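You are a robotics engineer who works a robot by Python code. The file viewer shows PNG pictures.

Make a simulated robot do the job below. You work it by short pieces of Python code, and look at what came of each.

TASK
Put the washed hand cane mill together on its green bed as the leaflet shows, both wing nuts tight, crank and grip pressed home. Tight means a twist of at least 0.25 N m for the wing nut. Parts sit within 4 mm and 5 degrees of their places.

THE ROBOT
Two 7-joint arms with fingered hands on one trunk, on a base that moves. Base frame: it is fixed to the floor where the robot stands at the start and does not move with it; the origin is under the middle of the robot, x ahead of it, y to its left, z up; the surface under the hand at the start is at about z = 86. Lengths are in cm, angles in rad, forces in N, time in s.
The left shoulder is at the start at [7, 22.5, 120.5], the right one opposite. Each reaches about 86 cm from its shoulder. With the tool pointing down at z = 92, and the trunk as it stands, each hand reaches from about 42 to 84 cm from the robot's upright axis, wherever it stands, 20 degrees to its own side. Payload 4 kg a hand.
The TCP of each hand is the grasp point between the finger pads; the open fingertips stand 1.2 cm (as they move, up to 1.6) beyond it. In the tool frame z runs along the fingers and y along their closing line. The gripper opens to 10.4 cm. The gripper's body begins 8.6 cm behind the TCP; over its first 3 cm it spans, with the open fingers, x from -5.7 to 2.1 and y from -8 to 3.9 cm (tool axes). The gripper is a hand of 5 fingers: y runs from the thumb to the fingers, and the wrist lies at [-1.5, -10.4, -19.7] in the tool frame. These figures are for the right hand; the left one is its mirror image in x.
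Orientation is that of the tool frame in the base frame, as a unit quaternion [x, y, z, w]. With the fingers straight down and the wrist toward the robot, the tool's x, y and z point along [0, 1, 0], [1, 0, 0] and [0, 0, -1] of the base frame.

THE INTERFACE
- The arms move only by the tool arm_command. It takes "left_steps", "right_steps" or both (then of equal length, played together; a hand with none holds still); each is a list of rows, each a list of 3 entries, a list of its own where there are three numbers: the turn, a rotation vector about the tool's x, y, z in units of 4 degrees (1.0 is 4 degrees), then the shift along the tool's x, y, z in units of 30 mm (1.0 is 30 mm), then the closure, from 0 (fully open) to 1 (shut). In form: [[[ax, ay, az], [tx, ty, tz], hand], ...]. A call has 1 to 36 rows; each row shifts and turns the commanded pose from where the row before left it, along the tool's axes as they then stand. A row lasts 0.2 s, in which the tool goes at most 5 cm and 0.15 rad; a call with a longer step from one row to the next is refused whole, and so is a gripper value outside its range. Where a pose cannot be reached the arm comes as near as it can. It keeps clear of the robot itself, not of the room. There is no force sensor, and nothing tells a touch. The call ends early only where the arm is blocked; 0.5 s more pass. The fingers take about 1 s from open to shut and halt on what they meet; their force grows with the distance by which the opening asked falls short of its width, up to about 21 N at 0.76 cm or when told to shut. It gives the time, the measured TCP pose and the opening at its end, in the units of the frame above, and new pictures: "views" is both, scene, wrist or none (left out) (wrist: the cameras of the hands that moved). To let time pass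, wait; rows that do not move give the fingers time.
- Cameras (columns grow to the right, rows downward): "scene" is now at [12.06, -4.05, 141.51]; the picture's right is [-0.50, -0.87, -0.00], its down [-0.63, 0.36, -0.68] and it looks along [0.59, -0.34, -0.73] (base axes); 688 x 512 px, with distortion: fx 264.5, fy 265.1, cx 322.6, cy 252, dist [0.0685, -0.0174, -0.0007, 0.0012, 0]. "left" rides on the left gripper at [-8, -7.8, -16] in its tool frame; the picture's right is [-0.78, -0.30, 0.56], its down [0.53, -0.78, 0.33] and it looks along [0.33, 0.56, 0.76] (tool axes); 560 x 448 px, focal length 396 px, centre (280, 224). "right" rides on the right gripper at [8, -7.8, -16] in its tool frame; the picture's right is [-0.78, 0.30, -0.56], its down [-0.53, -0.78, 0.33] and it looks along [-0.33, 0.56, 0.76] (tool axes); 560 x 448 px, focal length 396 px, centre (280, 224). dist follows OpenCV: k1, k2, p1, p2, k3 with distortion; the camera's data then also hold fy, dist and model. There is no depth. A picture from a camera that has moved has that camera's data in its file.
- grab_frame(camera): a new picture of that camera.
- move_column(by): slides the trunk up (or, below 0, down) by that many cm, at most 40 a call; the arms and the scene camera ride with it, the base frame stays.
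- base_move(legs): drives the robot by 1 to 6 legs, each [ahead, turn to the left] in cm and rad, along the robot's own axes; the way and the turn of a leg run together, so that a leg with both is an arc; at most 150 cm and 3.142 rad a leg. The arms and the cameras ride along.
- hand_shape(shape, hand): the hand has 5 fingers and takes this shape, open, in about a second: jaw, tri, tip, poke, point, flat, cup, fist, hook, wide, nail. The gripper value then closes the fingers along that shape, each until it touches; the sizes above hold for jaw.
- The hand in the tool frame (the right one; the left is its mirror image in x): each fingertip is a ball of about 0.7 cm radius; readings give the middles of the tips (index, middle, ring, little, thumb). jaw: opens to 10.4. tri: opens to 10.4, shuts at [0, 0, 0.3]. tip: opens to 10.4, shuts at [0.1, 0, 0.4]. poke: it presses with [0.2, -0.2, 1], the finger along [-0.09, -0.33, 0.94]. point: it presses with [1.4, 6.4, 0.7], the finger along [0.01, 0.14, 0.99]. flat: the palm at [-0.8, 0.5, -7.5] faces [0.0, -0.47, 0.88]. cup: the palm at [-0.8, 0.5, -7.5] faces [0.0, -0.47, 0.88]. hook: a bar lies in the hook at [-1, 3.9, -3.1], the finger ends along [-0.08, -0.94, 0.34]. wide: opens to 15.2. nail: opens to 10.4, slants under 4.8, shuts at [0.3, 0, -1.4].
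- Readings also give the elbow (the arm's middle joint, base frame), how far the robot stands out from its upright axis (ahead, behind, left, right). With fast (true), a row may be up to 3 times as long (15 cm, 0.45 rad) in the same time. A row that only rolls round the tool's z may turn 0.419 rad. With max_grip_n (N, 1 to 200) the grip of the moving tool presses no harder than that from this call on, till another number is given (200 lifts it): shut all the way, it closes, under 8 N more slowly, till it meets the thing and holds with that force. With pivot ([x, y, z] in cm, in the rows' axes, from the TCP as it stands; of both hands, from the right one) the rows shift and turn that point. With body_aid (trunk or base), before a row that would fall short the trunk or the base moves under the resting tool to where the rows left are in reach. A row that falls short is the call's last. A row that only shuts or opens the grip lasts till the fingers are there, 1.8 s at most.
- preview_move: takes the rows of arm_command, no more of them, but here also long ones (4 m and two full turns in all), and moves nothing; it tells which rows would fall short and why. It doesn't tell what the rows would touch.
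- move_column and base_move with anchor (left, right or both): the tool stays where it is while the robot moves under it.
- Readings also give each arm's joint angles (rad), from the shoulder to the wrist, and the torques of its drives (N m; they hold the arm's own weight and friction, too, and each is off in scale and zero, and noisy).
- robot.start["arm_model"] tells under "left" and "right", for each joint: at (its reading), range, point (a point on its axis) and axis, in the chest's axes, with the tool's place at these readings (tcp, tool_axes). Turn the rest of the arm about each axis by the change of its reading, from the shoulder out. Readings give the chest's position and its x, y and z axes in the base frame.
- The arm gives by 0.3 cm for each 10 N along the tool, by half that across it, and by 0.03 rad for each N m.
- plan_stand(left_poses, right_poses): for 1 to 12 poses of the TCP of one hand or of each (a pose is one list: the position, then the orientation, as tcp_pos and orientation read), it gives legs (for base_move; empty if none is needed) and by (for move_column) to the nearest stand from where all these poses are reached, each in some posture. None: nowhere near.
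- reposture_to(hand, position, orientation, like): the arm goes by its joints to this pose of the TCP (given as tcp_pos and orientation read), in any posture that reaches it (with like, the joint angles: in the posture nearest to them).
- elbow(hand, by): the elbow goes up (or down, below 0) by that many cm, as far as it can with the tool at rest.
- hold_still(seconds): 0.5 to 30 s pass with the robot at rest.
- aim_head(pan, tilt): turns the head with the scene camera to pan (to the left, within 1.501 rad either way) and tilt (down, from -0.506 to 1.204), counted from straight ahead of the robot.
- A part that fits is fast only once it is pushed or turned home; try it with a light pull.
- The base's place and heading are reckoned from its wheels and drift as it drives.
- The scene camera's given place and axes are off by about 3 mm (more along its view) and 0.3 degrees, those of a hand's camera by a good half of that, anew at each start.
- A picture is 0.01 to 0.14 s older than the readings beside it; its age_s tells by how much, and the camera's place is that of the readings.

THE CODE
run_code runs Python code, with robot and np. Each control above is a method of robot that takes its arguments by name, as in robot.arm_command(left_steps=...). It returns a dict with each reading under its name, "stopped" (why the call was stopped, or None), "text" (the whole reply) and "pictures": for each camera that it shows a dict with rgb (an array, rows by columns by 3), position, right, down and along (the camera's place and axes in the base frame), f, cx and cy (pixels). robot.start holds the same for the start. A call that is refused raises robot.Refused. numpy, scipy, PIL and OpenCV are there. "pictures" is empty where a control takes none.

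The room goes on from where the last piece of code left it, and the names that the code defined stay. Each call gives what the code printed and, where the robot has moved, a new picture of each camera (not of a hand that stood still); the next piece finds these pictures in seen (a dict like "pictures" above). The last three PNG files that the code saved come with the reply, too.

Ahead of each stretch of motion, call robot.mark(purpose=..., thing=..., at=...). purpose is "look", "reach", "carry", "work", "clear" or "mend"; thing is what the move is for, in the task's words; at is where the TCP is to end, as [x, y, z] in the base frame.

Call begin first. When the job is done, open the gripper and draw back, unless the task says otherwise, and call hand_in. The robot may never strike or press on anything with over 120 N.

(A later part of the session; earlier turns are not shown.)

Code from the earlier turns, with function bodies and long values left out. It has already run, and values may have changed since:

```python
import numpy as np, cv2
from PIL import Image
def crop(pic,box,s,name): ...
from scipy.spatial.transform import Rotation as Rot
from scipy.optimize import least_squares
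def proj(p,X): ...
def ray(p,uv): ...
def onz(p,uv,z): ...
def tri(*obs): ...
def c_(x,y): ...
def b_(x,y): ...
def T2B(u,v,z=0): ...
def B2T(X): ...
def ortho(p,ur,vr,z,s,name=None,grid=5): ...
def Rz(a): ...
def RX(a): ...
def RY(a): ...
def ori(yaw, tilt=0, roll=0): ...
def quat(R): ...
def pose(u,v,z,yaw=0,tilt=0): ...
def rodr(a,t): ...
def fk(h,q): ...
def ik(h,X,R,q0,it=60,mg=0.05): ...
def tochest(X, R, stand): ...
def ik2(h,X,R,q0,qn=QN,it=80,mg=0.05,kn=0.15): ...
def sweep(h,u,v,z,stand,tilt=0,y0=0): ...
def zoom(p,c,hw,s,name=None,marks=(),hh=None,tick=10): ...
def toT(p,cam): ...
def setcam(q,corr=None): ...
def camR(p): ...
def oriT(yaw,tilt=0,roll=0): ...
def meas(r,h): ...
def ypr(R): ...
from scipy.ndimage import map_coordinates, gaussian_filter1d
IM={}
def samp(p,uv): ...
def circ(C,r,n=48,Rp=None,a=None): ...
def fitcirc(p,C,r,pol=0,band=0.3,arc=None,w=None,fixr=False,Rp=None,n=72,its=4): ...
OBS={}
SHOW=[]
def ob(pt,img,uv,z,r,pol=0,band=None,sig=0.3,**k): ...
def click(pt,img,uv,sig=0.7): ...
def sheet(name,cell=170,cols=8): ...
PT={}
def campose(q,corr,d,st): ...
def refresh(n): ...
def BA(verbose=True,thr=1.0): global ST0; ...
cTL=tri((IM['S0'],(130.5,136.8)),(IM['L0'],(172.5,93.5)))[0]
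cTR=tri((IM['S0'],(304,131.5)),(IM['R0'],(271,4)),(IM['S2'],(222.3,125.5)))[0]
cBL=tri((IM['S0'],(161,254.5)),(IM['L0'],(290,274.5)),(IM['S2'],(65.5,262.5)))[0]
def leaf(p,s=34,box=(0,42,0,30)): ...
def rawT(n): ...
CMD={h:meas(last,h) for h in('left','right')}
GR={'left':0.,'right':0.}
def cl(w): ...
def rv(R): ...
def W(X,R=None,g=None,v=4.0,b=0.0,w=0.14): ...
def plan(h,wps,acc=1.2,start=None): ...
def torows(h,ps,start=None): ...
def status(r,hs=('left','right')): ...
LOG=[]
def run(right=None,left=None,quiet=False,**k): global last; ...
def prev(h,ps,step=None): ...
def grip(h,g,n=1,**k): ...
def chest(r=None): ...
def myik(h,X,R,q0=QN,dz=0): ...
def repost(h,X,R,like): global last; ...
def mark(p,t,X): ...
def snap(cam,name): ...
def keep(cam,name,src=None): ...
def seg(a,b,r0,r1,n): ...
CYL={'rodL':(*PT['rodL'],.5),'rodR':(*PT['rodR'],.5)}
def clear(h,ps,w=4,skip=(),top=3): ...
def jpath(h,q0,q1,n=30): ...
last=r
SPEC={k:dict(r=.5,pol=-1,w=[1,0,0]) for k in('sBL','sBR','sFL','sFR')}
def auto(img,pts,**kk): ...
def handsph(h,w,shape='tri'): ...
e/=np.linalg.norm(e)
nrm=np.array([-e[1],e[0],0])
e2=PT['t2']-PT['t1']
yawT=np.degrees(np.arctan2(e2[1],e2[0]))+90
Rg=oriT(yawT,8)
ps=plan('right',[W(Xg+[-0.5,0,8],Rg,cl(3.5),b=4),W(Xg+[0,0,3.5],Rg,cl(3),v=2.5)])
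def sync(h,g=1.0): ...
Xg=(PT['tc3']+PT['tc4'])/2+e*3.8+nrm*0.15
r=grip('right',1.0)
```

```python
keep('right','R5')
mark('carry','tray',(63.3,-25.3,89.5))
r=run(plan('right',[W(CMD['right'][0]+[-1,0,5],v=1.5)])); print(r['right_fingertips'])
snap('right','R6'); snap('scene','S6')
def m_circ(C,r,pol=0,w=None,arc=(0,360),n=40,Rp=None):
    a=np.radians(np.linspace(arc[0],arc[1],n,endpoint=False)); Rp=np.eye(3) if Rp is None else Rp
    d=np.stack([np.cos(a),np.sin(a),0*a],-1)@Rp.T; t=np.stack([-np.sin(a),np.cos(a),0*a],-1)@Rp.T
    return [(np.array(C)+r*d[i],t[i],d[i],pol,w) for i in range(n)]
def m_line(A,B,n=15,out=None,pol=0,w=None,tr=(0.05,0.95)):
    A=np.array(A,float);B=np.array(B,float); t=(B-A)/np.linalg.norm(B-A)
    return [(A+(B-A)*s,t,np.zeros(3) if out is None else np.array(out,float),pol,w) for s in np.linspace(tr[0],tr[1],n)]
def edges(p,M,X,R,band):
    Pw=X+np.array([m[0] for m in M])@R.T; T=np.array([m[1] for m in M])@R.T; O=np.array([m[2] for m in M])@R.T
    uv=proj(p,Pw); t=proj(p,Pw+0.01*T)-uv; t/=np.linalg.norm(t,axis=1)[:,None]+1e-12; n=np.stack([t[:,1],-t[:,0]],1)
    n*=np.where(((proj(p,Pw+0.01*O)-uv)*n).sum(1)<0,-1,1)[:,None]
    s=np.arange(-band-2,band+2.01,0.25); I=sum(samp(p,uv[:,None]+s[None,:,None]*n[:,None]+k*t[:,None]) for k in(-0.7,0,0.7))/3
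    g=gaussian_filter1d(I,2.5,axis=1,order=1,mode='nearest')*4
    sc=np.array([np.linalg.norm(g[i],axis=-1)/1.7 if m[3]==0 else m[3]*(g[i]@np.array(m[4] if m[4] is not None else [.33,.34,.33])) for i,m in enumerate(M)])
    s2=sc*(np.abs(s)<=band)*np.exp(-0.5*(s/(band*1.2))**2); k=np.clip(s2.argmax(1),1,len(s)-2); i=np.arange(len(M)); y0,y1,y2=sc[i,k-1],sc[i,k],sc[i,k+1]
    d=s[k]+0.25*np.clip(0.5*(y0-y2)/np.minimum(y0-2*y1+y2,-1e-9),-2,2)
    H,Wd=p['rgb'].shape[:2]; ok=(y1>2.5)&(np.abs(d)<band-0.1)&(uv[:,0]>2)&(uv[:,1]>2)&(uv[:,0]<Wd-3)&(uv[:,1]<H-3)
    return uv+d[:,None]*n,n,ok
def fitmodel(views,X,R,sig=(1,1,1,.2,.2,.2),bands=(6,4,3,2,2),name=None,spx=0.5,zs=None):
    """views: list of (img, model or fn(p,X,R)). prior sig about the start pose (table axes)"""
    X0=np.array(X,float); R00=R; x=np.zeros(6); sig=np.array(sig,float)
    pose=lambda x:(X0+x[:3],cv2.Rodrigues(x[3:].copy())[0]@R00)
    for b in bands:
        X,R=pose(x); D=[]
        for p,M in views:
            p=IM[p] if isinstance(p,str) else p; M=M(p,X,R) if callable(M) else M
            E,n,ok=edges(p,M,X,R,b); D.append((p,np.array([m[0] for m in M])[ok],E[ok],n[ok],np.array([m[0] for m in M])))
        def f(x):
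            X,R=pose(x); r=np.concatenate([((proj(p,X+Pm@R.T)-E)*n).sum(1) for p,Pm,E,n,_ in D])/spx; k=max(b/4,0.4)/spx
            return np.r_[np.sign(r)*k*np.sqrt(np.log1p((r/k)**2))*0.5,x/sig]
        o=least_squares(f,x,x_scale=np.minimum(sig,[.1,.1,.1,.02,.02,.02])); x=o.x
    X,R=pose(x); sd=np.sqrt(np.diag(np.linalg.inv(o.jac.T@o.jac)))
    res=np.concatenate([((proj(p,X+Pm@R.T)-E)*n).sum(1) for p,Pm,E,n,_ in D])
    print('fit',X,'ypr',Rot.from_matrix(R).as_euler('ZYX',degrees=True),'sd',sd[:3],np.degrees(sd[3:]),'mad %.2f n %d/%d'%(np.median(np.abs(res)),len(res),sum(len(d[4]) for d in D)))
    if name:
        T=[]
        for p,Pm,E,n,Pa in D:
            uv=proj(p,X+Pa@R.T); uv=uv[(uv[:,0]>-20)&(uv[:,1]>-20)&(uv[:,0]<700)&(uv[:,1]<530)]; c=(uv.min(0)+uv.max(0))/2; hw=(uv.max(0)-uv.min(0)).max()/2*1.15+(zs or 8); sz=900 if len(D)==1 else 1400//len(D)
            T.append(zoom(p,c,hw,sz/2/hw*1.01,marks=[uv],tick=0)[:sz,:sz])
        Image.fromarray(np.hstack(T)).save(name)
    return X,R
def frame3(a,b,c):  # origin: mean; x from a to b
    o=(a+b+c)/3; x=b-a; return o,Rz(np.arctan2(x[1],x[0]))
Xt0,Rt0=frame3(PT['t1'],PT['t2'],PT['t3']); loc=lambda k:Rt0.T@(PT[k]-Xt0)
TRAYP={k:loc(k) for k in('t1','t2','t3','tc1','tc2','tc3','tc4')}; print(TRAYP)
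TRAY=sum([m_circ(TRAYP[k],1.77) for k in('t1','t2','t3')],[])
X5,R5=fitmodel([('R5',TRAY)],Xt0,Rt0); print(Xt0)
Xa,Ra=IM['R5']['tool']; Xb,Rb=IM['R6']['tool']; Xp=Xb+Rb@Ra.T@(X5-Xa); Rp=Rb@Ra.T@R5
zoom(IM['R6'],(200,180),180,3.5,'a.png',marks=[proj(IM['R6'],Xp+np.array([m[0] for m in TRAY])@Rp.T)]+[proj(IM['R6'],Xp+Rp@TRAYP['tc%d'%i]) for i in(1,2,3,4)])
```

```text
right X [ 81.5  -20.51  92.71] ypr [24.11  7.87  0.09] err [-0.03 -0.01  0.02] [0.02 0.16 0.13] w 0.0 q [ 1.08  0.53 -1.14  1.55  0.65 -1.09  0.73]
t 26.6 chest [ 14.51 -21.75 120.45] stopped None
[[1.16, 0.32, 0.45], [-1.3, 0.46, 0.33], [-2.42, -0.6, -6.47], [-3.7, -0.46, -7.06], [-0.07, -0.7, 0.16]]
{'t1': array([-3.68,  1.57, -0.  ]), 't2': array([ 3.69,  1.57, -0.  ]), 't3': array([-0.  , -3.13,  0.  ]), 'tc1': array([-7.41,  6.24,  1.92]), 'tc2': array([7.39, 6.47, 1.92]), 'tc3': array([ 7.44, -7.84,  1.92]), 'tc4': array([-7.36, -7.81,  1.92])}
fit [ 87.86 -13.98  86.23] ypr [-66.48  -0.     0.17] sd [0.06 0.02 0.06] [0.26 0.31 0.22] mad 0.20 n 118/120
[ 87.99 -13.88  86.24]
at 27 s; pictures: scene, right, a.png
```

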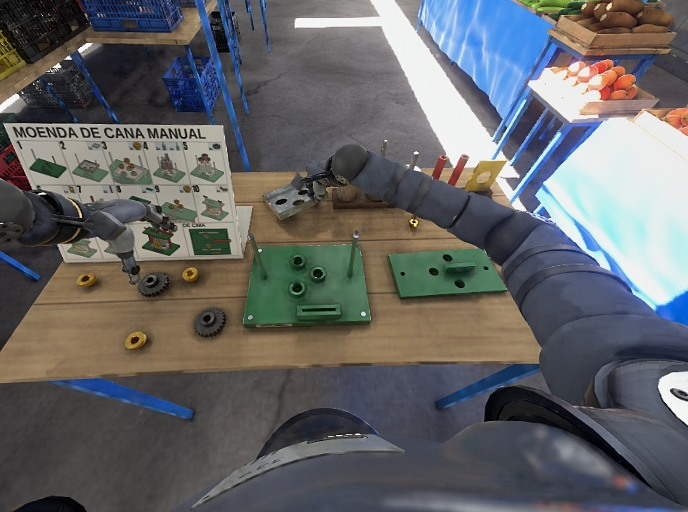

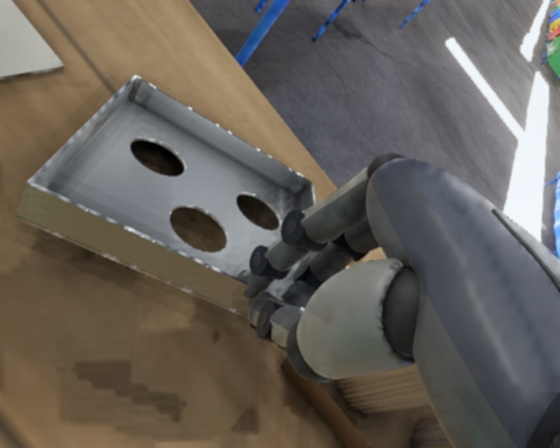

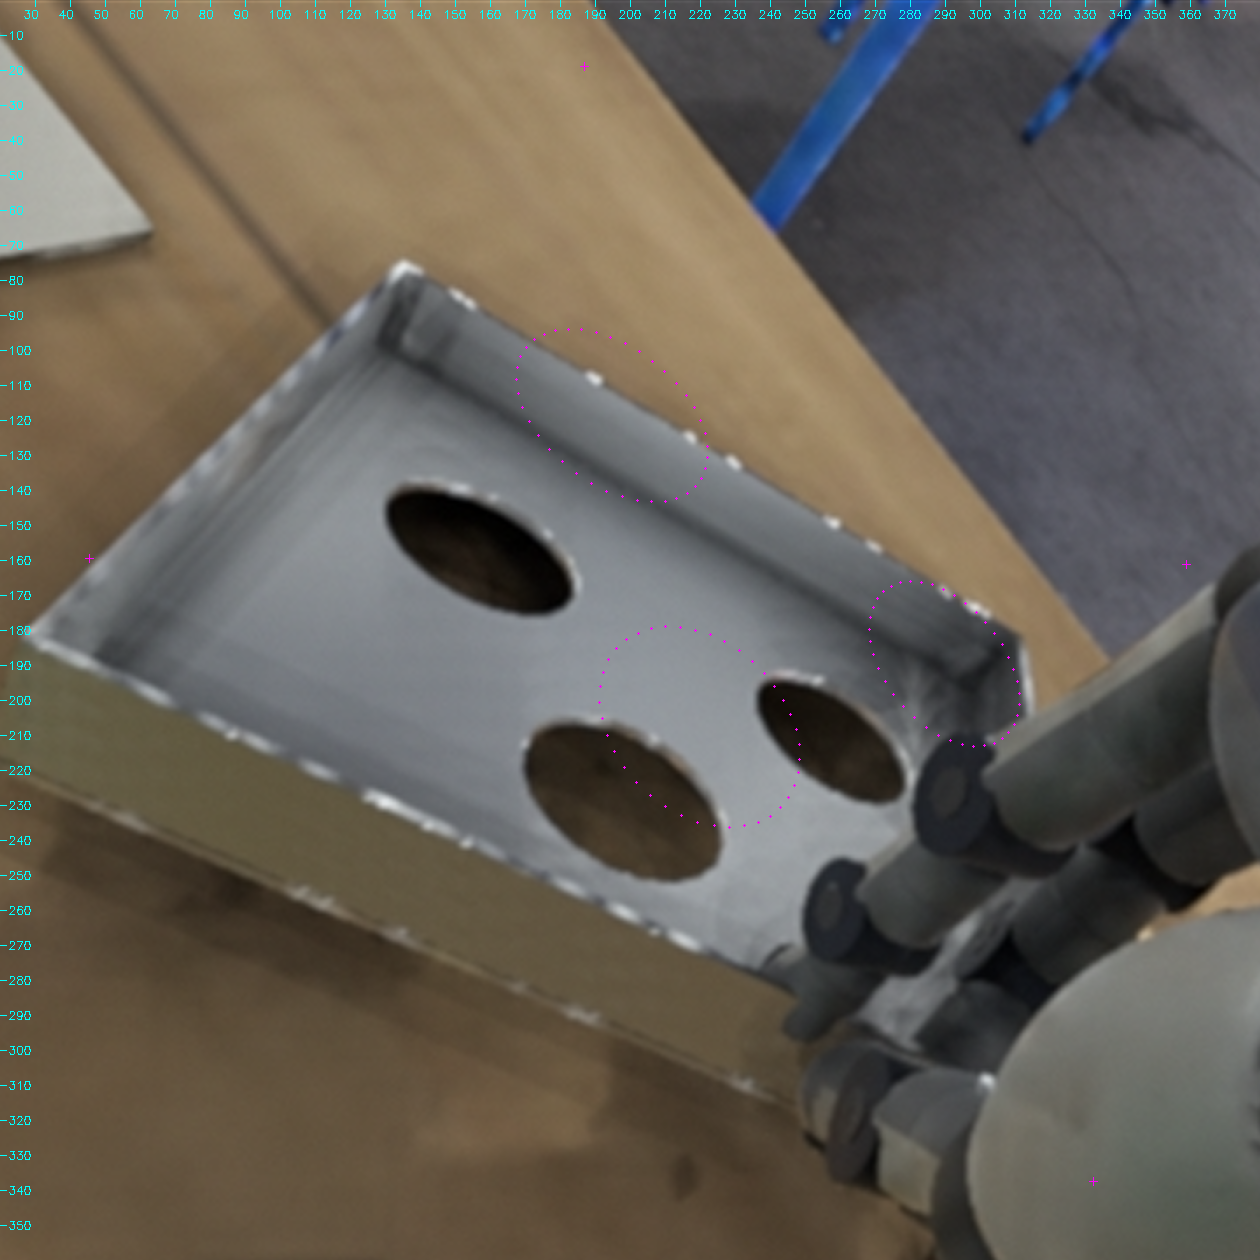

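```python
def pnp(obs,X,R,sig=None):
    f=lambda x:np.concatenate([proj(IM[i],X+x[:3]+cv2.Rodrigues(x[3:].copy())[0]@R@np.array(P_))-uv for i,P_,uv in obs]+([x/np.array(sig)] if sig else []))
    o=least_squares(f,np.zeros(6)); print('pnp res',np.abs(o.fun).max().round(2)); return X+o.x[:3],cv2.Rodrigues(o.x[3:].copy())[0]@R
X6,R6=pnp([('R6',TRAYP[k],uv) for k,uv in [('t1',(157.5,156)),('t2',(257.5,211)),('t3',(198,228)),('tc1',(135.5,75)),('tc2',(312,181.5)),('tc4',(27,181))]],Xp,Rp)
X6,R6=fitmodel([('R6',TRAY)],X6,R6,name='a.png')
for k in TRAYP: print(k,X6+R6@TRAYP[k],(X6+R6@(TRAYP[k]*[1,1,0]+[0,0,-.2]))[2].round(2))
Xb,Rb=IM['R6']['tool']
for f in last['right_fingertips']: print(R6.T@(Xb+Rb@np.array(f)-X6))
for r_ in LOG[-4:]: print(r_['right_joint torques'])
```

```text
pnp res 0.56
fit [ 85.95 -13.9   88.54] ypr [-61.58  -3.93 -18.05] sd [0.07 0.02 0.09] [0.29 0.28 0.25] mad 0.43 n 114/120
t1 [85.52 -9.98 87.81] 87.62
t2 [ 89.02 -16.45  88.31] 88.12
t3 [ 83.3  -15.25  89.51] 89.32
tc1 [88.18 -4.29 87.93] 85.92
tc2 [ 95.4  -17.18  88.88] 86.86
tc3 [ 83.31 -23.43  93.3 ] 91.29
tc4 [ 76.31 -10.43  92.28] 90.26
[ 2.83 -7.38  1.36]
[ 5.29 -7.43  1.31]
[  6.72 -11.4    6.86]
[  8.04 -11.6    7.33]
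[ 3.98 -8.48  1.07]
[17.92, 1.42, 7.61, 3.15, -0.42, 0.57, 0.05]
[17.63, 0.97, 7.44, 3.17, -0.35, 0.6, -0.01]
[17.19, 1.69, 7.32, 3.0, -0.48, 0.75, 0.03]
[18.54, 1.07, 8.4, 2.98, -0.44, 0.86, 0.05]
at 27 s; pictures: a.png
```

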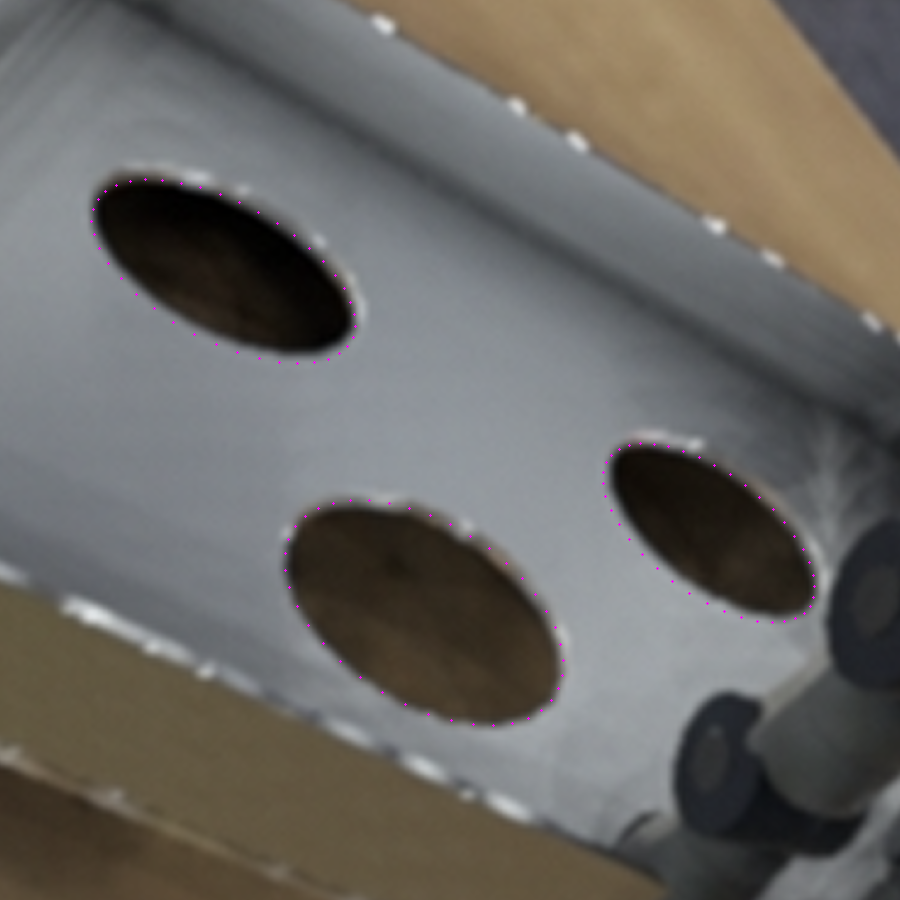

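```python
print('foot',onz(IM['R3'],(88.3,147),86.2),onz(IM['R6'],(63,65),86.2),onz(IM['R6'],(0,73),86.2),onz(IM['L3'],(427,167),86.3))
print('rack',onz(IM['S3'],(333,208.3),86),onz(IM['S3'],(332,188),88),onz(IM['L2'],(490,234.5),86),onz(IM['R3'],(232,343),86))
print('bed',onz(IM['L3'],(433,121),88),onz(IM['S3'],(359,244.5),88))
Xe,Re=np.array([80.6,-21.8,87.75]),oriT(58,8)
Rt=Rz(np.radians(-30)); Xt=Xe-Rt@np.array([4.0,-7.8,1.5])
for k in TRAYP: print(k,Xt+Rt@TRAYP[k])
ps=plan('right',[W(Xe+[0,0,1.5],Re,v=1.5,w=0.08,b=1),W(Xe,Re,v=0.7)]); prev('right',ps); print(clear('right',ps,0.5))
Xc=Xt+Rt@[0,-.75,0]; Xc[2]=86.2
print(Xc,myik('right',Xc,oriT(-30)),clear('right',[(Xc,oriT(-30))],12))
print(clear('right',[(np.array([59.4,-18.3,88.2]),oriT(0.5))],12),myik('right',np.array([59.4,-18.3,88.2]),oriT(0.5)))
```

```text
foot [85.51 -1.54 86.2 ] [85.53 -1.19 86.2 ] [81.65 -1.06 86.2 ] [66.47 -1.75 86.3 ]
rack [ 84.22 -25.52  86.  ] [ 90.96 -25.46  88.  ] [ 84.33 -25.54  86.  ] [ 84.13 -25.62  86.  ]
bed [68.47 -4.6  88.  ] [ 68.7 -31.4  88. ]
t1 [78.63 -9.85 86.25]
t2 [ 85.01 -13.53  86.25]
t3 [ 79.47 -15.75  86.25]
tc1 [77.74 -3.93 88.17]
tc2 [ 90.68 -11.13  88.17]
tc3 [ 83.56 -23.55  88.17]
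tc4 [ 70.75 -16.13  88.17]
right 11 rows: ['every row is in reach']
[('r1', (1.5, 10, [-4, -1, -10])), ('r1t', (3.3, 10, [-4, -1, -10])), ('rodR', (5.4, 9, [8, -8, -17]))]
[ 80.66 -13.69  86.2 ] (array([ 1.02, -0.03, -1.03,  1.  ,  0.17, -1.62,  1.48]), True, array([ 52.99, -35.15, 104.23])) [('leaflet', (-1.0, 0, [8, -8, -17])), ('rodL', (6.4, 0, [-2, -13, -24])), ('r1', (8.1, 0, [-1, 7, 0]))]
[('rodR', (3.5, 0, [-4, 0, -9])), ('rodL', (5.4, 0, [8, -8, -17])), ('leaflet', (14.8, 0, [1, 6, -2]))] (array([ 0.8 ,  0.39, -1.22,  2.1 ,  0.26, -1.87,  1.42]), True, array([ 49.48, -49.69,  99.13]))
at 27 s; pictures: scene
```

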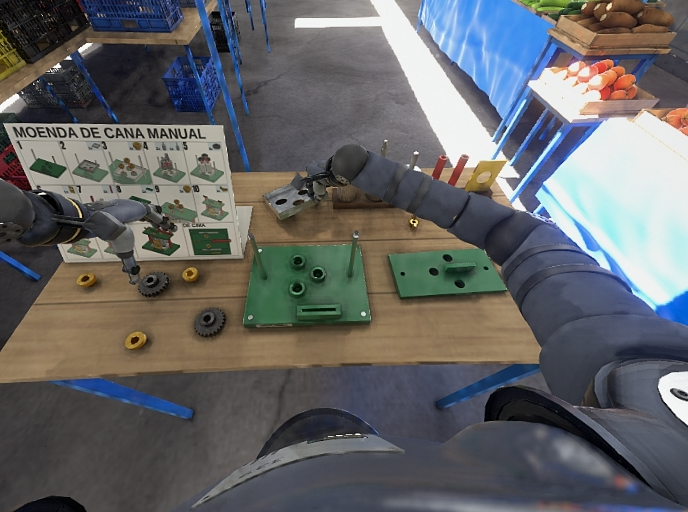

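```python
def armpath(h,ps,q0=None):
    pc,Rc=chest(); q=np.array(last[h+'_joint angles'] if q0 is None else q0); out=[]
    for p in ps:
        q,ok=ik(h,Rc.T@(p[0]-pc),Rc.T@p[1],q,100,mg=0.01); pts=fk(h,q)[2]@Rc.T+pc; out.append((q.copy(),ok,pts[3],pts[5]))
    return out
def clear(h,ps,w=4,skip=(),top=3,q0=None):
    s0=handsph(h,w); out={}; A=armpath(h,ps,q0)
    ex=(cTR-cTL)/np.linalg.norm(cTR-cTL); ey=(cBL-cTL)/np.linalg.norm(cBL-cTL)
    for i,p in enumerate(ps):
        fa=np.array(seg(A[i][2],A[i][3],5.5,4.2,14)); C=np.vstack([p[0]+s0[:,:3]@p[1].T,fa[:,:3]]); rad=np.r_[s0[:,3],fa[:,3]]; D={}
        for k,(u,v,z,r) in CYL.items():
            if k in skip: continue
            a=np.hypot(C[:,0]-u,C[:,1]-v)-r; b=C[:,2]-z
            D[k]=np.where((a<0)&(b<0),np.maximum(a,b),np.hypot(np.maximum(a,0),np.maximum(b,0)))-rad
        d=C-cTL; D['leaflet']=np.linalg.norm(d-np.clip(d@ex,0,42)[:,None]*ex-np.clip(d@ey,0,30)[:,None]*ey,axis=1)-rad
        for k,d in D.items():
            j=d.argmin()
            if k not in out or d.min()<out[k][0]: out[k]=(round(float(d.min()),1),i,np.round(s0[j,:3]).astype(int).tolist() if j<len(s0) else 'arm')
    return sorted(out.items(),key=lambda a:a[1][0])[:top],('IK ok' if all(a[1] for a in A) else 'IK FAILS at %d'%[a[1] for a in A].index(False)),A[-1][0].round(2).tolist(),'elbow',A[-1][2].round(0).tolist()
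print(clear('right',ps,0.5))
print(clear('left',[(Xc,oriT(-30))],12))
mark('mend','tray',Xe); r=run(ps); print(r['right_fingertips'])
```

```text
([('r1', (1.5, 10, [-4, -1, -10])), ('r1t', (3.3, 10, [-4, -1, -10])), ('rodR', (5.4, 9, [8, -8, -17]))], 'IK ok', [1.06, 0.6, -1.18, 1.34, 1.33, -0.78, -0.26], 'elbow', [53.0, -55.0, 107.0])
([('leaflet', (2.5, 0, [2, -10, -20])), ('rodL', (3.5, 0, 'arm')), ('r1', (8.2, 0, [-1, 7, 0]))], 'IK ok', [1.1, 0.15, -1.18, 1.05, 0.94, -0.95, 0.13], 'elbow', [46.0, 10.0, 106.0])
right X [ 80.63 -21.85  87.74] ypr [58.22  7.89  0.3 ] err [ 0.03 -0.05 -0.01] [0.07 0.31 0.26] w 0.0 q [ 1.05  0.6  -1.16  1.34  1.33 -0.79 -0.27]
t 29.2 chest [ 14.61 -21.62 120.59] stopped None
[[0.56, 0.52, 0.37], [-0.99, 0.37, 0.2], [-2.46, -0.43, -6.54], [-3.7, -0.46, -7.06], [-0.01, -0.71, 0.17]]
at 29 s; pictures: scene, right
```

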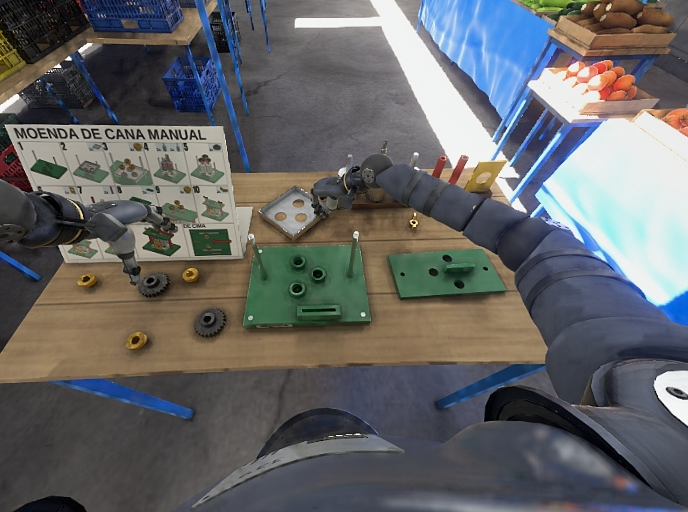

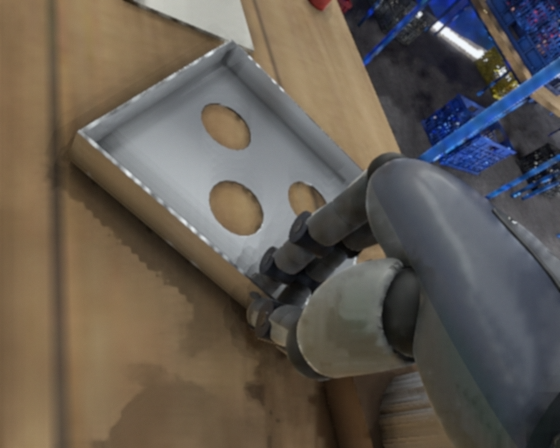

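```python
keep('right','R7'); keep('scene','S7')
TRAY2=m_circ(TRAYP['t1'],1.77)+m_circ(TRAYP['t3'],1.77)+m_circ(TRAYP['t2'],1.77,arc=(100,250),n=16)
X7,R7=pnp([('R7',TRAYP[k],uv) for k,uv in [('t1',(226,126)),('t3',(236,207)),('tc1',(230,40)),('tc4',(77,131))]],Xt,Rt,sig=[3,3,.05,.003,.003,1])
X7,R7=fitmodel([('R7',TRAY2),('S7',TRAY)],X7,R7,sig=(1,1,.2,.02,.02,.2),bands=(3,2,2),name='a.png')
for k in TRAYP: print(k,X7+R7@TRAYP[k])
Xc=X7+R7@[0,-.75,0]; Xc[2]=86.2; yw=np.degrees(np.arctan2(R7[1,0],R7[0,0]))
print(Xc,yw,clear('left',[(Xc,oriT(yw))],12))
```

```text
pnp res 1.2
fit [ 82.91 -13.67  86.3 ] ypr [-43.27  -0.16  -0.1 ] sd [0.04 0.04 0.05] [0.28 0.35 0.24] mad 0.16 n 216/216
t1 [ 81.3  -10.    86.29]
t2 [ 86.67 -15.06  86.31]
t3 [ 80.77 -15.95  86.31]
tc1 [81.8  -4.04 88.19]
tc2 [ 92.73 -14.02  88.23]
tc3 [ 82.96 -24.47  88.26]
tc4 [ 72.2  -14.3   88.22]
[ 82.4  -14.21  86.2 ] -43.26798197682678 ([('leaflet', (0.1, 0, [2, -10, -20])), ('rodL', (4.6, 0, 'arm')), ('r1', (6.5, 0, [-1, 7, 0]))], 'IK ok', [1.15, 0.06, -1.16, 0.81, 1.21, -0.92, -0.33], 'elbow', [48.0, 7.0, 108.0])
at 29 s; pictures: a.png
```

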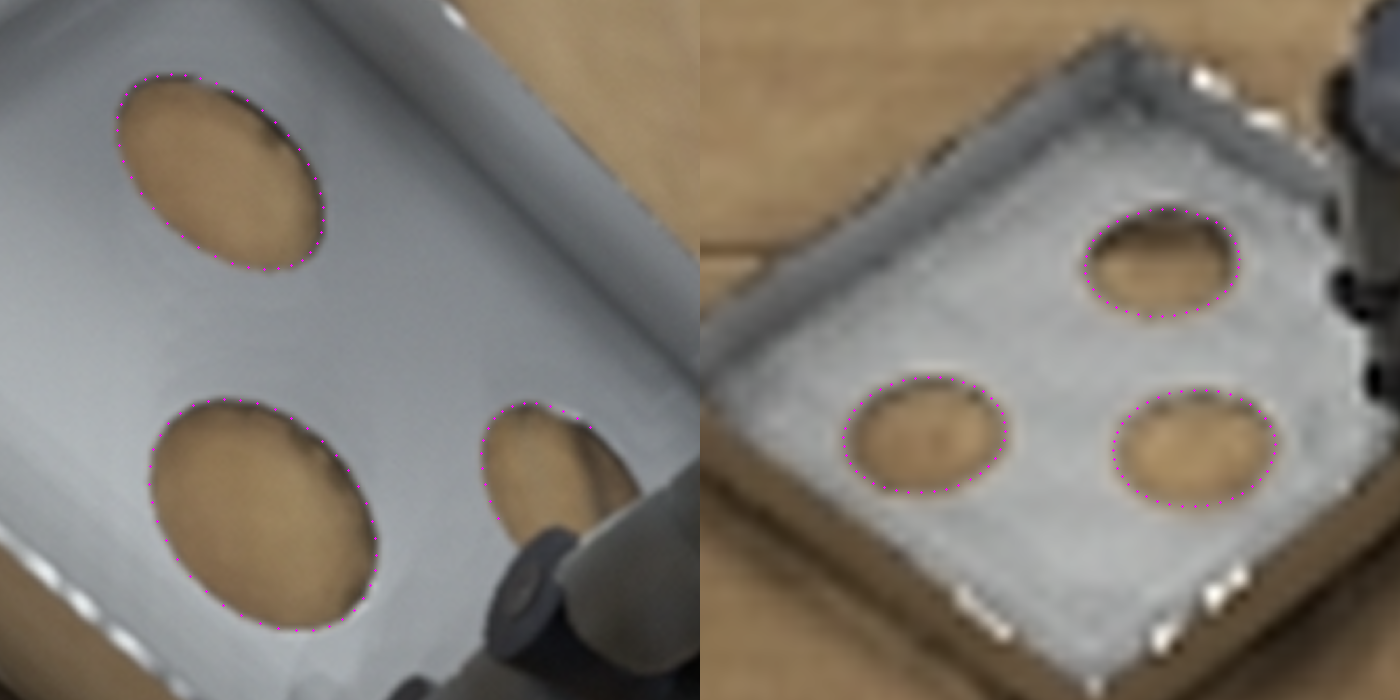

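```python
ps=plan('right',[W([80.2,-22.1,87.8],oriT(75,8),v=1.5,w=0.08)]); print(clear('right',ps,0.5))
r=run(ps); print(r['right_fingertips']); snap('right','R8'); snap('scene','S8')
Xa,Ra=IM['R7']['tool']; Xb,Rb=IM['R8']['tool']; Xp=Xb+Rb@Ra.T@(X7-Xa); Rp=Rb@Ra.T@R7
X8,R8=fitmodel([('R8',TRAY2)],Xp,Rp,sig=(1,1,.1,.01,.01,.2),bands=(12,8,5,3,2))
X8,R8=fitmodel([('R8',TRAY2),('S8',TRAY)],X8,R8,sig=(1,1,.1,.01,.01,.2),bands=(3,2,2),name='a.png')
for k in TRAYP: print(k,X8+R8@TRAYP[k])
Xc=X8+R8@[0,-.75,0]; Xc[2]=86.2; yw=np.degrees(np.arctan2(R8[1,0],R8[0,0]))
print(Xc,yw,clear('left',[(Xc,oriT(yw))],12))
```

```text
([('r1', (1.1, 4, [-4, -3, -11])), ('r1t', (2.4, 4, [-4, -4, -12])), ('r2t', (4.4, 4, [-2, -10, -20]))], 'IK ok', [1.06, 0.55, -1.11, 1.18, 1.63, -0.94, -0.79], 'elbow', [53.0, -54.0, 107.0])
right X [ 80.21 -22.05  87.8 ] ypr [75.17  7.83  0.22] err [0.01 0.05 0.  ] [-0.1   0.25  0.2 ] w 0.0 q [ 1.06  0.54 -1.09  1.17  1.62 -0.96 -0.79]
t 30.7 chest [ 14.62 -21.62 120.58] stopped None
[[0.56, 0.52, 0.37], [-0.75, 0.34, 0.28], [-2.46, -0.43, -6.54], [-3.7, -0.46, -7.06], [-0.06, -0.73, 0.2]]
fit [ 79.63 -13.48  86.34] ypr [-23.06  -0.37  -0.07] sd [0.03 0.05 0.05] [0.3  0.33 0.25] mad 0.21 n 96/96
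fit [ 79.61 -13.52  86.37] ypr [-23.14  -0.36  -0.22] sd [0.02 0.04 0.04] [0.27 0.31 0.24] mad 0.21 n 209/216
t1 [ 76.84 -10.63  86.34]
t2 [ 83.62 -13.53  86.38]
t3 [ 78.38 -16.39  86.38]
tc1 [75.24 -4.85 88.22]
tc2 [ 88.95 -10.46  88.31]
tc3 [ 83.37 -23.64  88.37]
tc4 [ 69.76 -17.79  88.27]
[ 79.32 -14.21  86.2 ] -23.137489061761325 ([('rodL', (2.0, 0, 'arm')), ('leaflet', (4.4, 0, [2, -8, -16])), ('r1', (8.5, 0, [-1, 6, -3]))], 'IK ok', [1.08, 0.17, -1.2, 1.17, 0.79, -1.01, 0.38], 'elbow', [46.0, 10.0, 106.0])
at 31 s; pictures: scene, right, a.png
```

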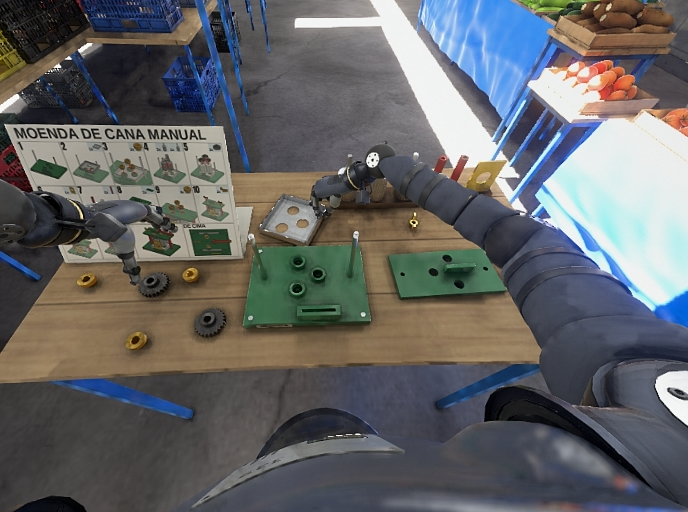

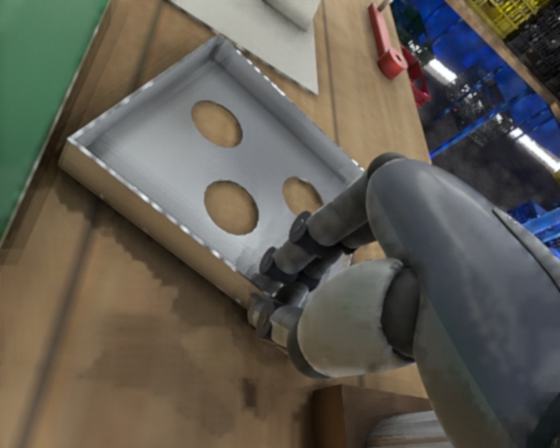

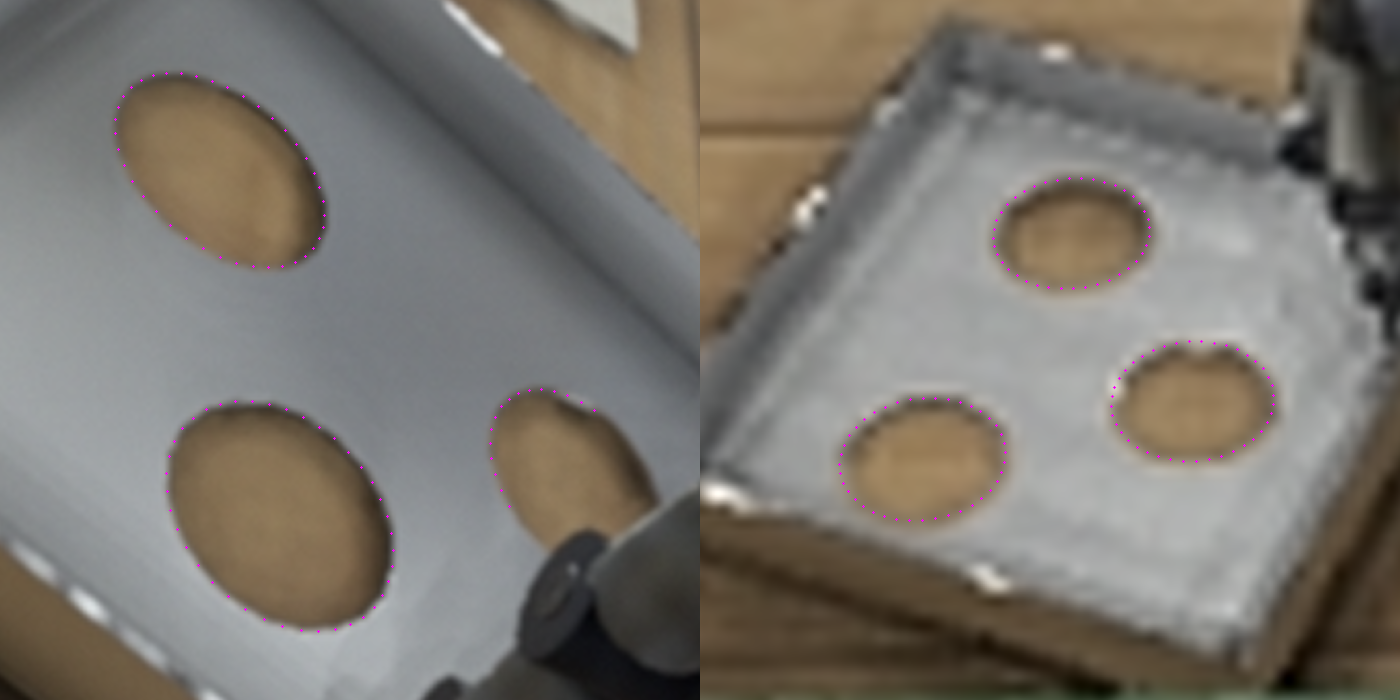

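```python
X0=CMD['right'][0]; XW=np.array([71,-41,107.])
ps=plan('right',[W(X0+[0,0,0.01],g=cl(2.5),v=.01)])[-1:]*2
ps2=plan('right',[W(X0+[0,0,3],g=cl(2.5),v=1.5,b=1.5),W([75,-24,104],b=6),W(XW,oriT(92,20),g=cl(6))])
ps2=[(a,b,min(g,cl(2.5))) for a,b,g in ps2]
print(clear('right',ps2,3)); prev('right',ps2)
mark('clear','tray',XW); grip('right',cl(2.5),quiet=True); r=run(ps2)
r=robot.hand_shape(shape='wide',hand='left'); last=r; GR['left']=0; print(r['left_fingertips'],r['left_grip_width'])
```

```text
([('r1', (1.9, 0, [-4, -1, -10])), ('r1t', (2.4, 0, [-4, -4, -12])), ('r2t', (4.6, 0, [-2, -10, -20]))], 'IK ok', [1.06, 1.09, -0.79, 1.48, 2.2, -1.42, -1.11], 'elbow', [45.0, -68.0, 114.0])
right 12 rows: ['every row is in reach']
right X [ 71.19 -40.95 107.05] ypr [92.22 19.85 -0.13] err [0.19 0.05 0.05] [-0.14 -0.13  0.17] w 5.99 q [ 1.08  1.08 -0.8   1.47  2.2  -1.42 -1.11]
t 35.2 chest [ 14.51 -21.79 120.62] stopped None
[[-0.58, 8.21, -1.31], [1.11, 8.09, -1.19], [2.76, 8.16, -1.46], [4.51, 7.49, -3.42], [-0.02, -8.32, -1.49]] 14.91
at 36 s; pictures: scene, right, left
```

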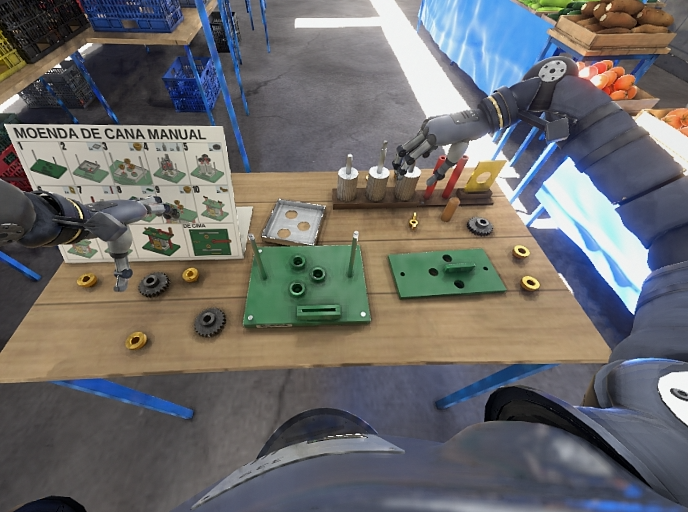

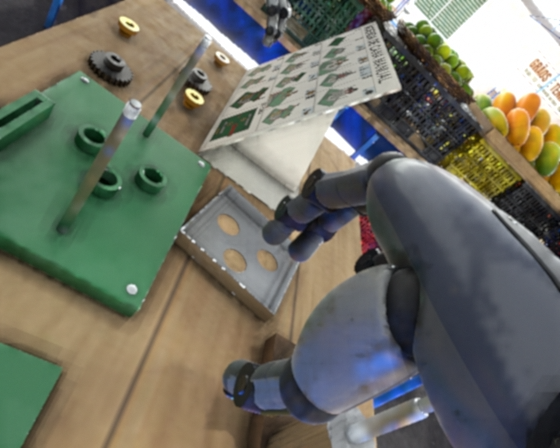

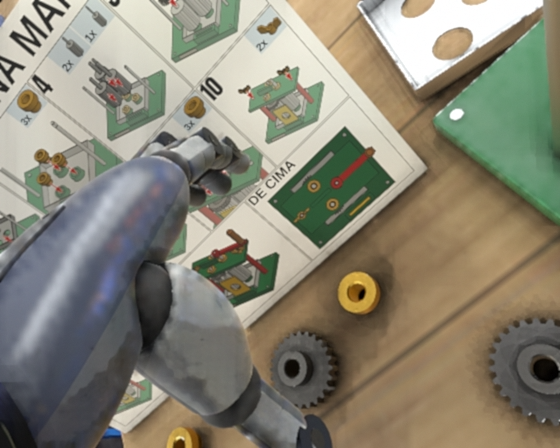

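```python
keep('right','R9'); keep('left','L9'); keep('scene','S9')
auto('R9',['sBL','sBR','sFL','bB','A','B','C']); auto('L9',['sBL','B'])
ob('gA','L9',proj(IM['L9'],PT['gA']),88.2,1.35,-1,band=.3); ob('gB','L9',proj(IM['L9'],PT['gB']),88.2,1.35,-1,band=.3); ob('gB','R9',proj(IM['R9'],PT['gB']),88.2,1.35,-1,band=.3)
ob('bR','R9',proj(IM['R9'],PT['bR']),89.4,1.1,1,arc=[(-90,60)],fixr=True); ob('bF','R9',proj(IM['R9'],PT['bF']),89.4,1.1,1)
sheet('a.png')
zoom(IM['R9'],(130,130),115,5.5,'b.png',marks=[proj(IM['R9'],PT[k]) for k in('rodL','rodR','bB','bR','bF')])
zoom(IM['L9'],(305,368),45,10,'c.png')
```

```text
sBL      R9   [67.16 -5.63 88.12] r 0.470 mad 0.018 n 72 [201.23 162.8 ]
sBR      R9   [ 67.41 -29.86  88.12] r 0.520 mad 0.010 n 72 [131.62 288.71]
sFL      R9   [49.46 -5.83 88.12] r 0.489 mad 0.025 n 64 [84.6  79.12]
bB       R9   [ 62.98 -15.75  89.42] r 1.072 mad 0.030 n 72 [152.99 175.13]
A        R9   [60.05 30.73 87.77] r 1.468 mad 0.043 n 63 [219.86  60.38]
B        R9   [60.79 10.   87.94] r 1.837 mad 0.031 n 61 [194.62  96.1 ]
C        R9   [45.71 15.62 87.86] r 1.750 mad 0.087 n 43 [128.53  25.77]
sBL      L9   [67.44 -6.09 88.12] r 0.522 mad 0.007 n 72 [456.   113.83]
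B        L9   [61.09  9.39 87.94] r 1.680 mad 0.010 n 65 [356.06 291.44]
gA       L9   [59.39 17.59 88.2 ] r 1.416 mad 0.011 n 72 [291.61 367.6 ]
gB       L9   [49.65  2.59 88.2 ] r 1.416 mad 0.003 n 47 [543.92 368.08]
gB       R9   [49.28  3.18 88.2 ] r 1.438 mad 0.063 n 68 [115.35  58.7 ]
bR       R9   [ 59.38 -20.39  89.4 ] r 1.100 mad 0.007 n 30 [106.1  177.01]
bF       R9   [ 55.54 -15.81  89.4 ] r 1.073 mad 0.025 n 72 [ 93.82 135.25]
at 36 s; pictures: a.png, b.png, c.png
```

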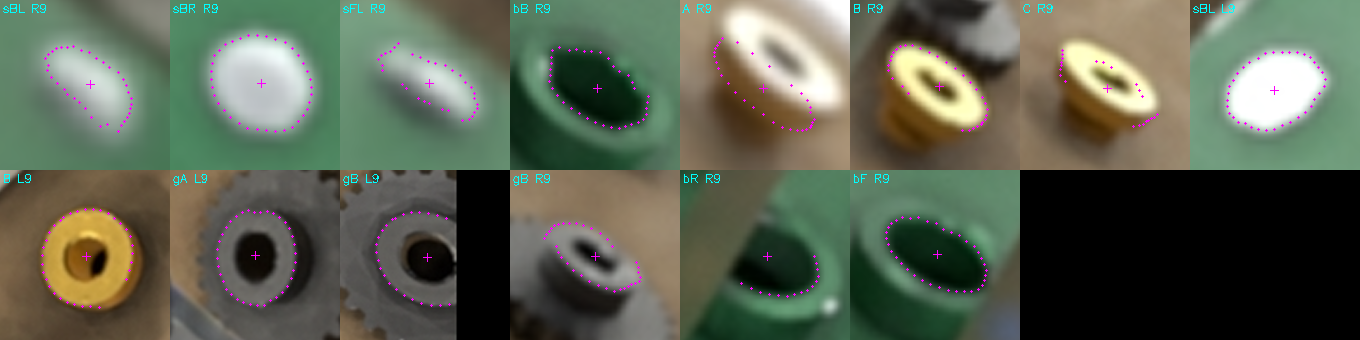

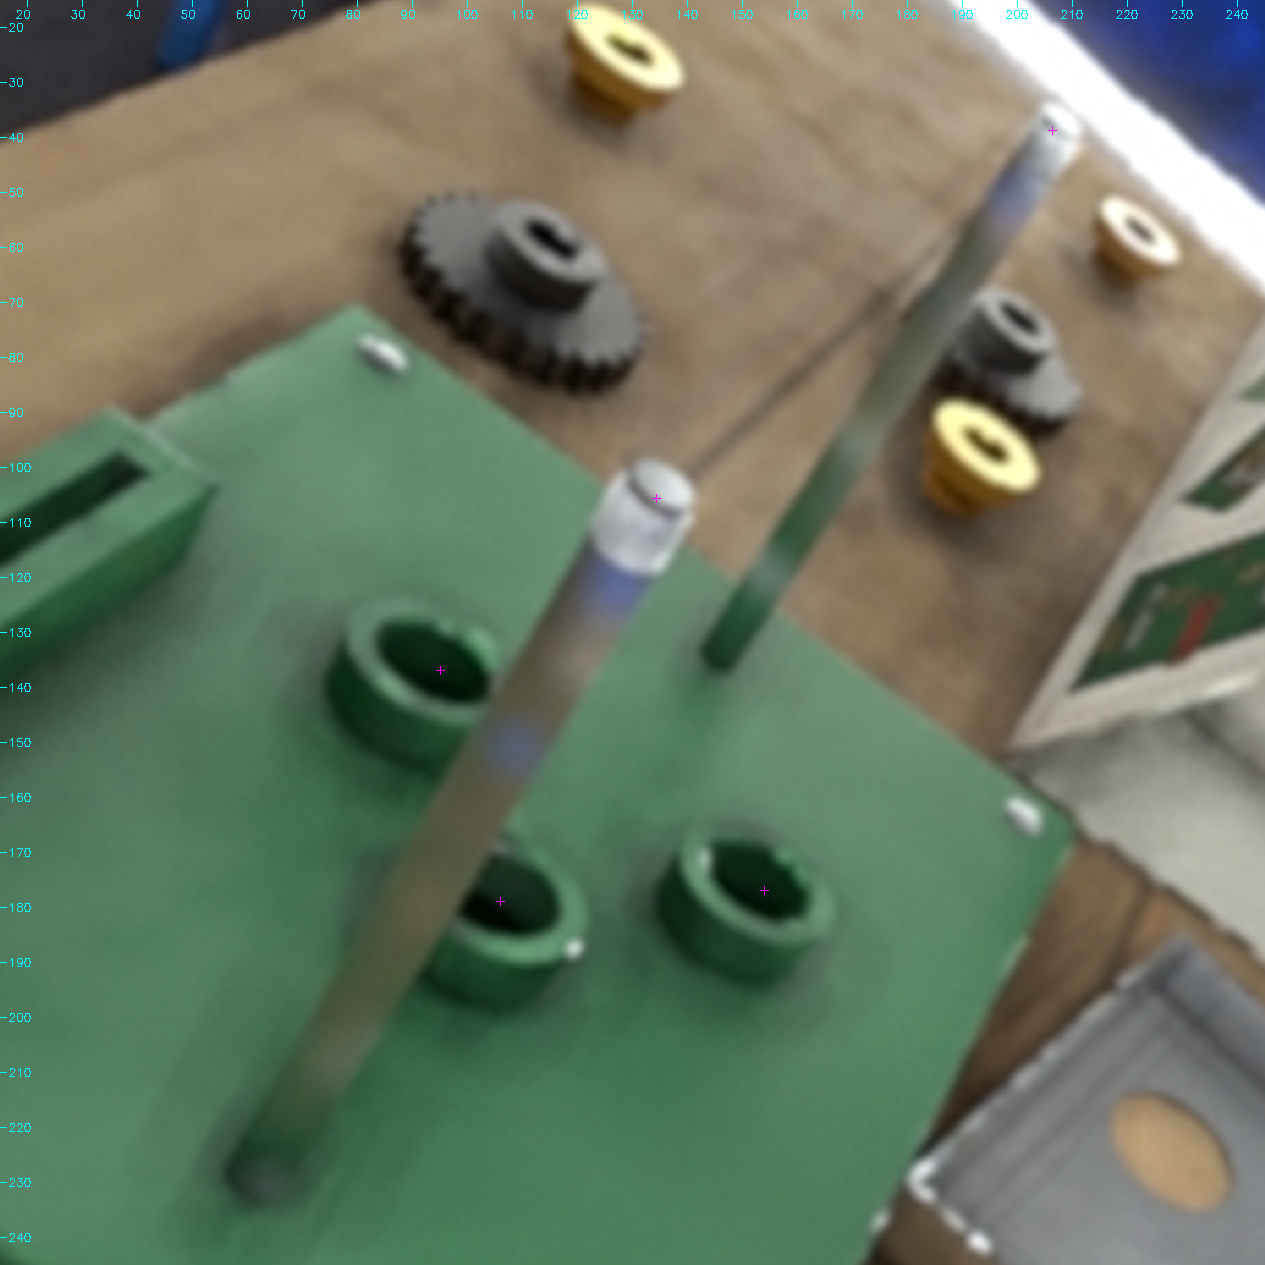

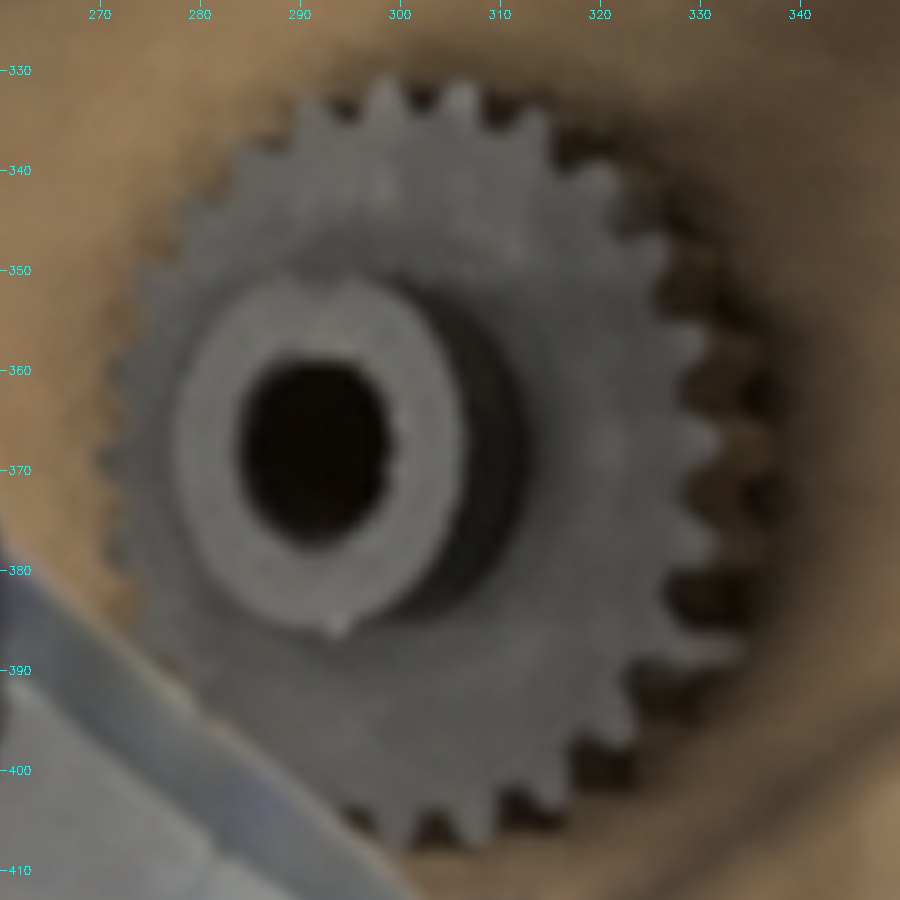

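```python
click('A','R9',(222,57.2),.5); click('C','R9',(129.3,24.3),.5); click('rodR','R9',(135,103.3),.5); click('rodL','R9',(207,36.5),.7); click('gA','R9',(200.3,72.5),.6)
OBS[('bR','R9')]=(OBS[('bR','R9')][0],1.0)
BA(['bB','bR','bF','A','B','C','gA','gB','rodL','rodR','t3','sBL'])
X9,R9=fitmodel([('R9',TRAY),('S9',TRAY)],X8,R8,sig=(1,1,.1,.005,.005,.2),bands=(4,3,2,2))
Xc=X9+R9@[0,-.75,0]; yw=np.degrees(np.arctan2(R9[1,0],R9[0,0])); Rg=oriT(yw); Xc=Xc-Rg[:,0]*0.5; Xc[2]=87.5
sync('left')
gw=lambda w:1-w/15.2
ps=plan('left',[W([58,2,107.5],oriT(-14),gw(12),b=6),W([65,-11,108],oriT(-20),gw(10),b=6),W(Xc+[-1,0,15],Rg,gw(9.5),b=5),W(Xc+[0,0,4.5],Rg,v=3)])
print(clear('left',ps,13)); prev('left',ps)
```

```text
rms 0.41
scene [-0.03  0.23 -0.91] [ 0.34 -0.15 -0.08] +- [0.11 0.14 0.12] [0.1  0.09 0.07]
right [ 0.07 -0.18  0.02] [ 0.19 -0.06 -0.01] +- [0.09 0.08 0.11] [0.08 0.07 0.08]
left [ 0.26  0.01 -0.1 ] [ 0.06 -0.15 -0.15] +- [0.1  0.1  0.11] [0.11 0.12 0.09]
sBL    [67.25 -6.13 88.14] [0.06 0.06 0.12] 7 []
bB     [ 63.07 -15.95  89.34] [0.06 0.06 0.12] 5 []
bR     [ 59.41 -20.69  89.34] [0.06 0.06 0.12] 5 []
bF     [ 55.64 -15.98  89.34] [0.06 0.06 0.12] 5 []
t3     [ 84.98 -15.2   86.24] [0.09 0.06 0.15] 7 []
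A      [60.26 31.86 87.89] [0.1  0.13 0.17] 4 []
B      [60.92  9.32 88.  ] [0.07 0.07 0.13] 7 []
C      [45.81 15.57 87.87] [0.09 0.11 0.15] 3 []
gA     [59.23 17.5  88.28] [0.08 0.09 0.13] 5 []
gB     [49.51  2.54 88.28] [0.07 0.07 0.13] 4 []
rodL   [ 59.12  -8.24 103.35] [0.08 0.09 0.12] 4 []
rodR   [ 59.39 -28.06 103.35] [0.07 0.08 0.12] 4 []
fit [ 79.63 -13.52  86.39] ypr [-31.24  -0.34  -0.23] sd [0.06 0.08 0.07] [0.27 0.27 0.81] mad 0.79 n 125/240
([('rodL', (2.9, 7, [0, -7, 0])), ('leaflet', (4.9, 14, [2, -7, -15])), ('r1', (7.2, 14, [-1, 7, 0]))], 'IK ok', [1.17, 0.2, -1.18, 1.22, 0.97, -1.07, 0.22], 'elbow', [47.0, 12.0, 109.0])
left 15 rows: ['every row is in reach']
at 36 s; pictures: scene
```

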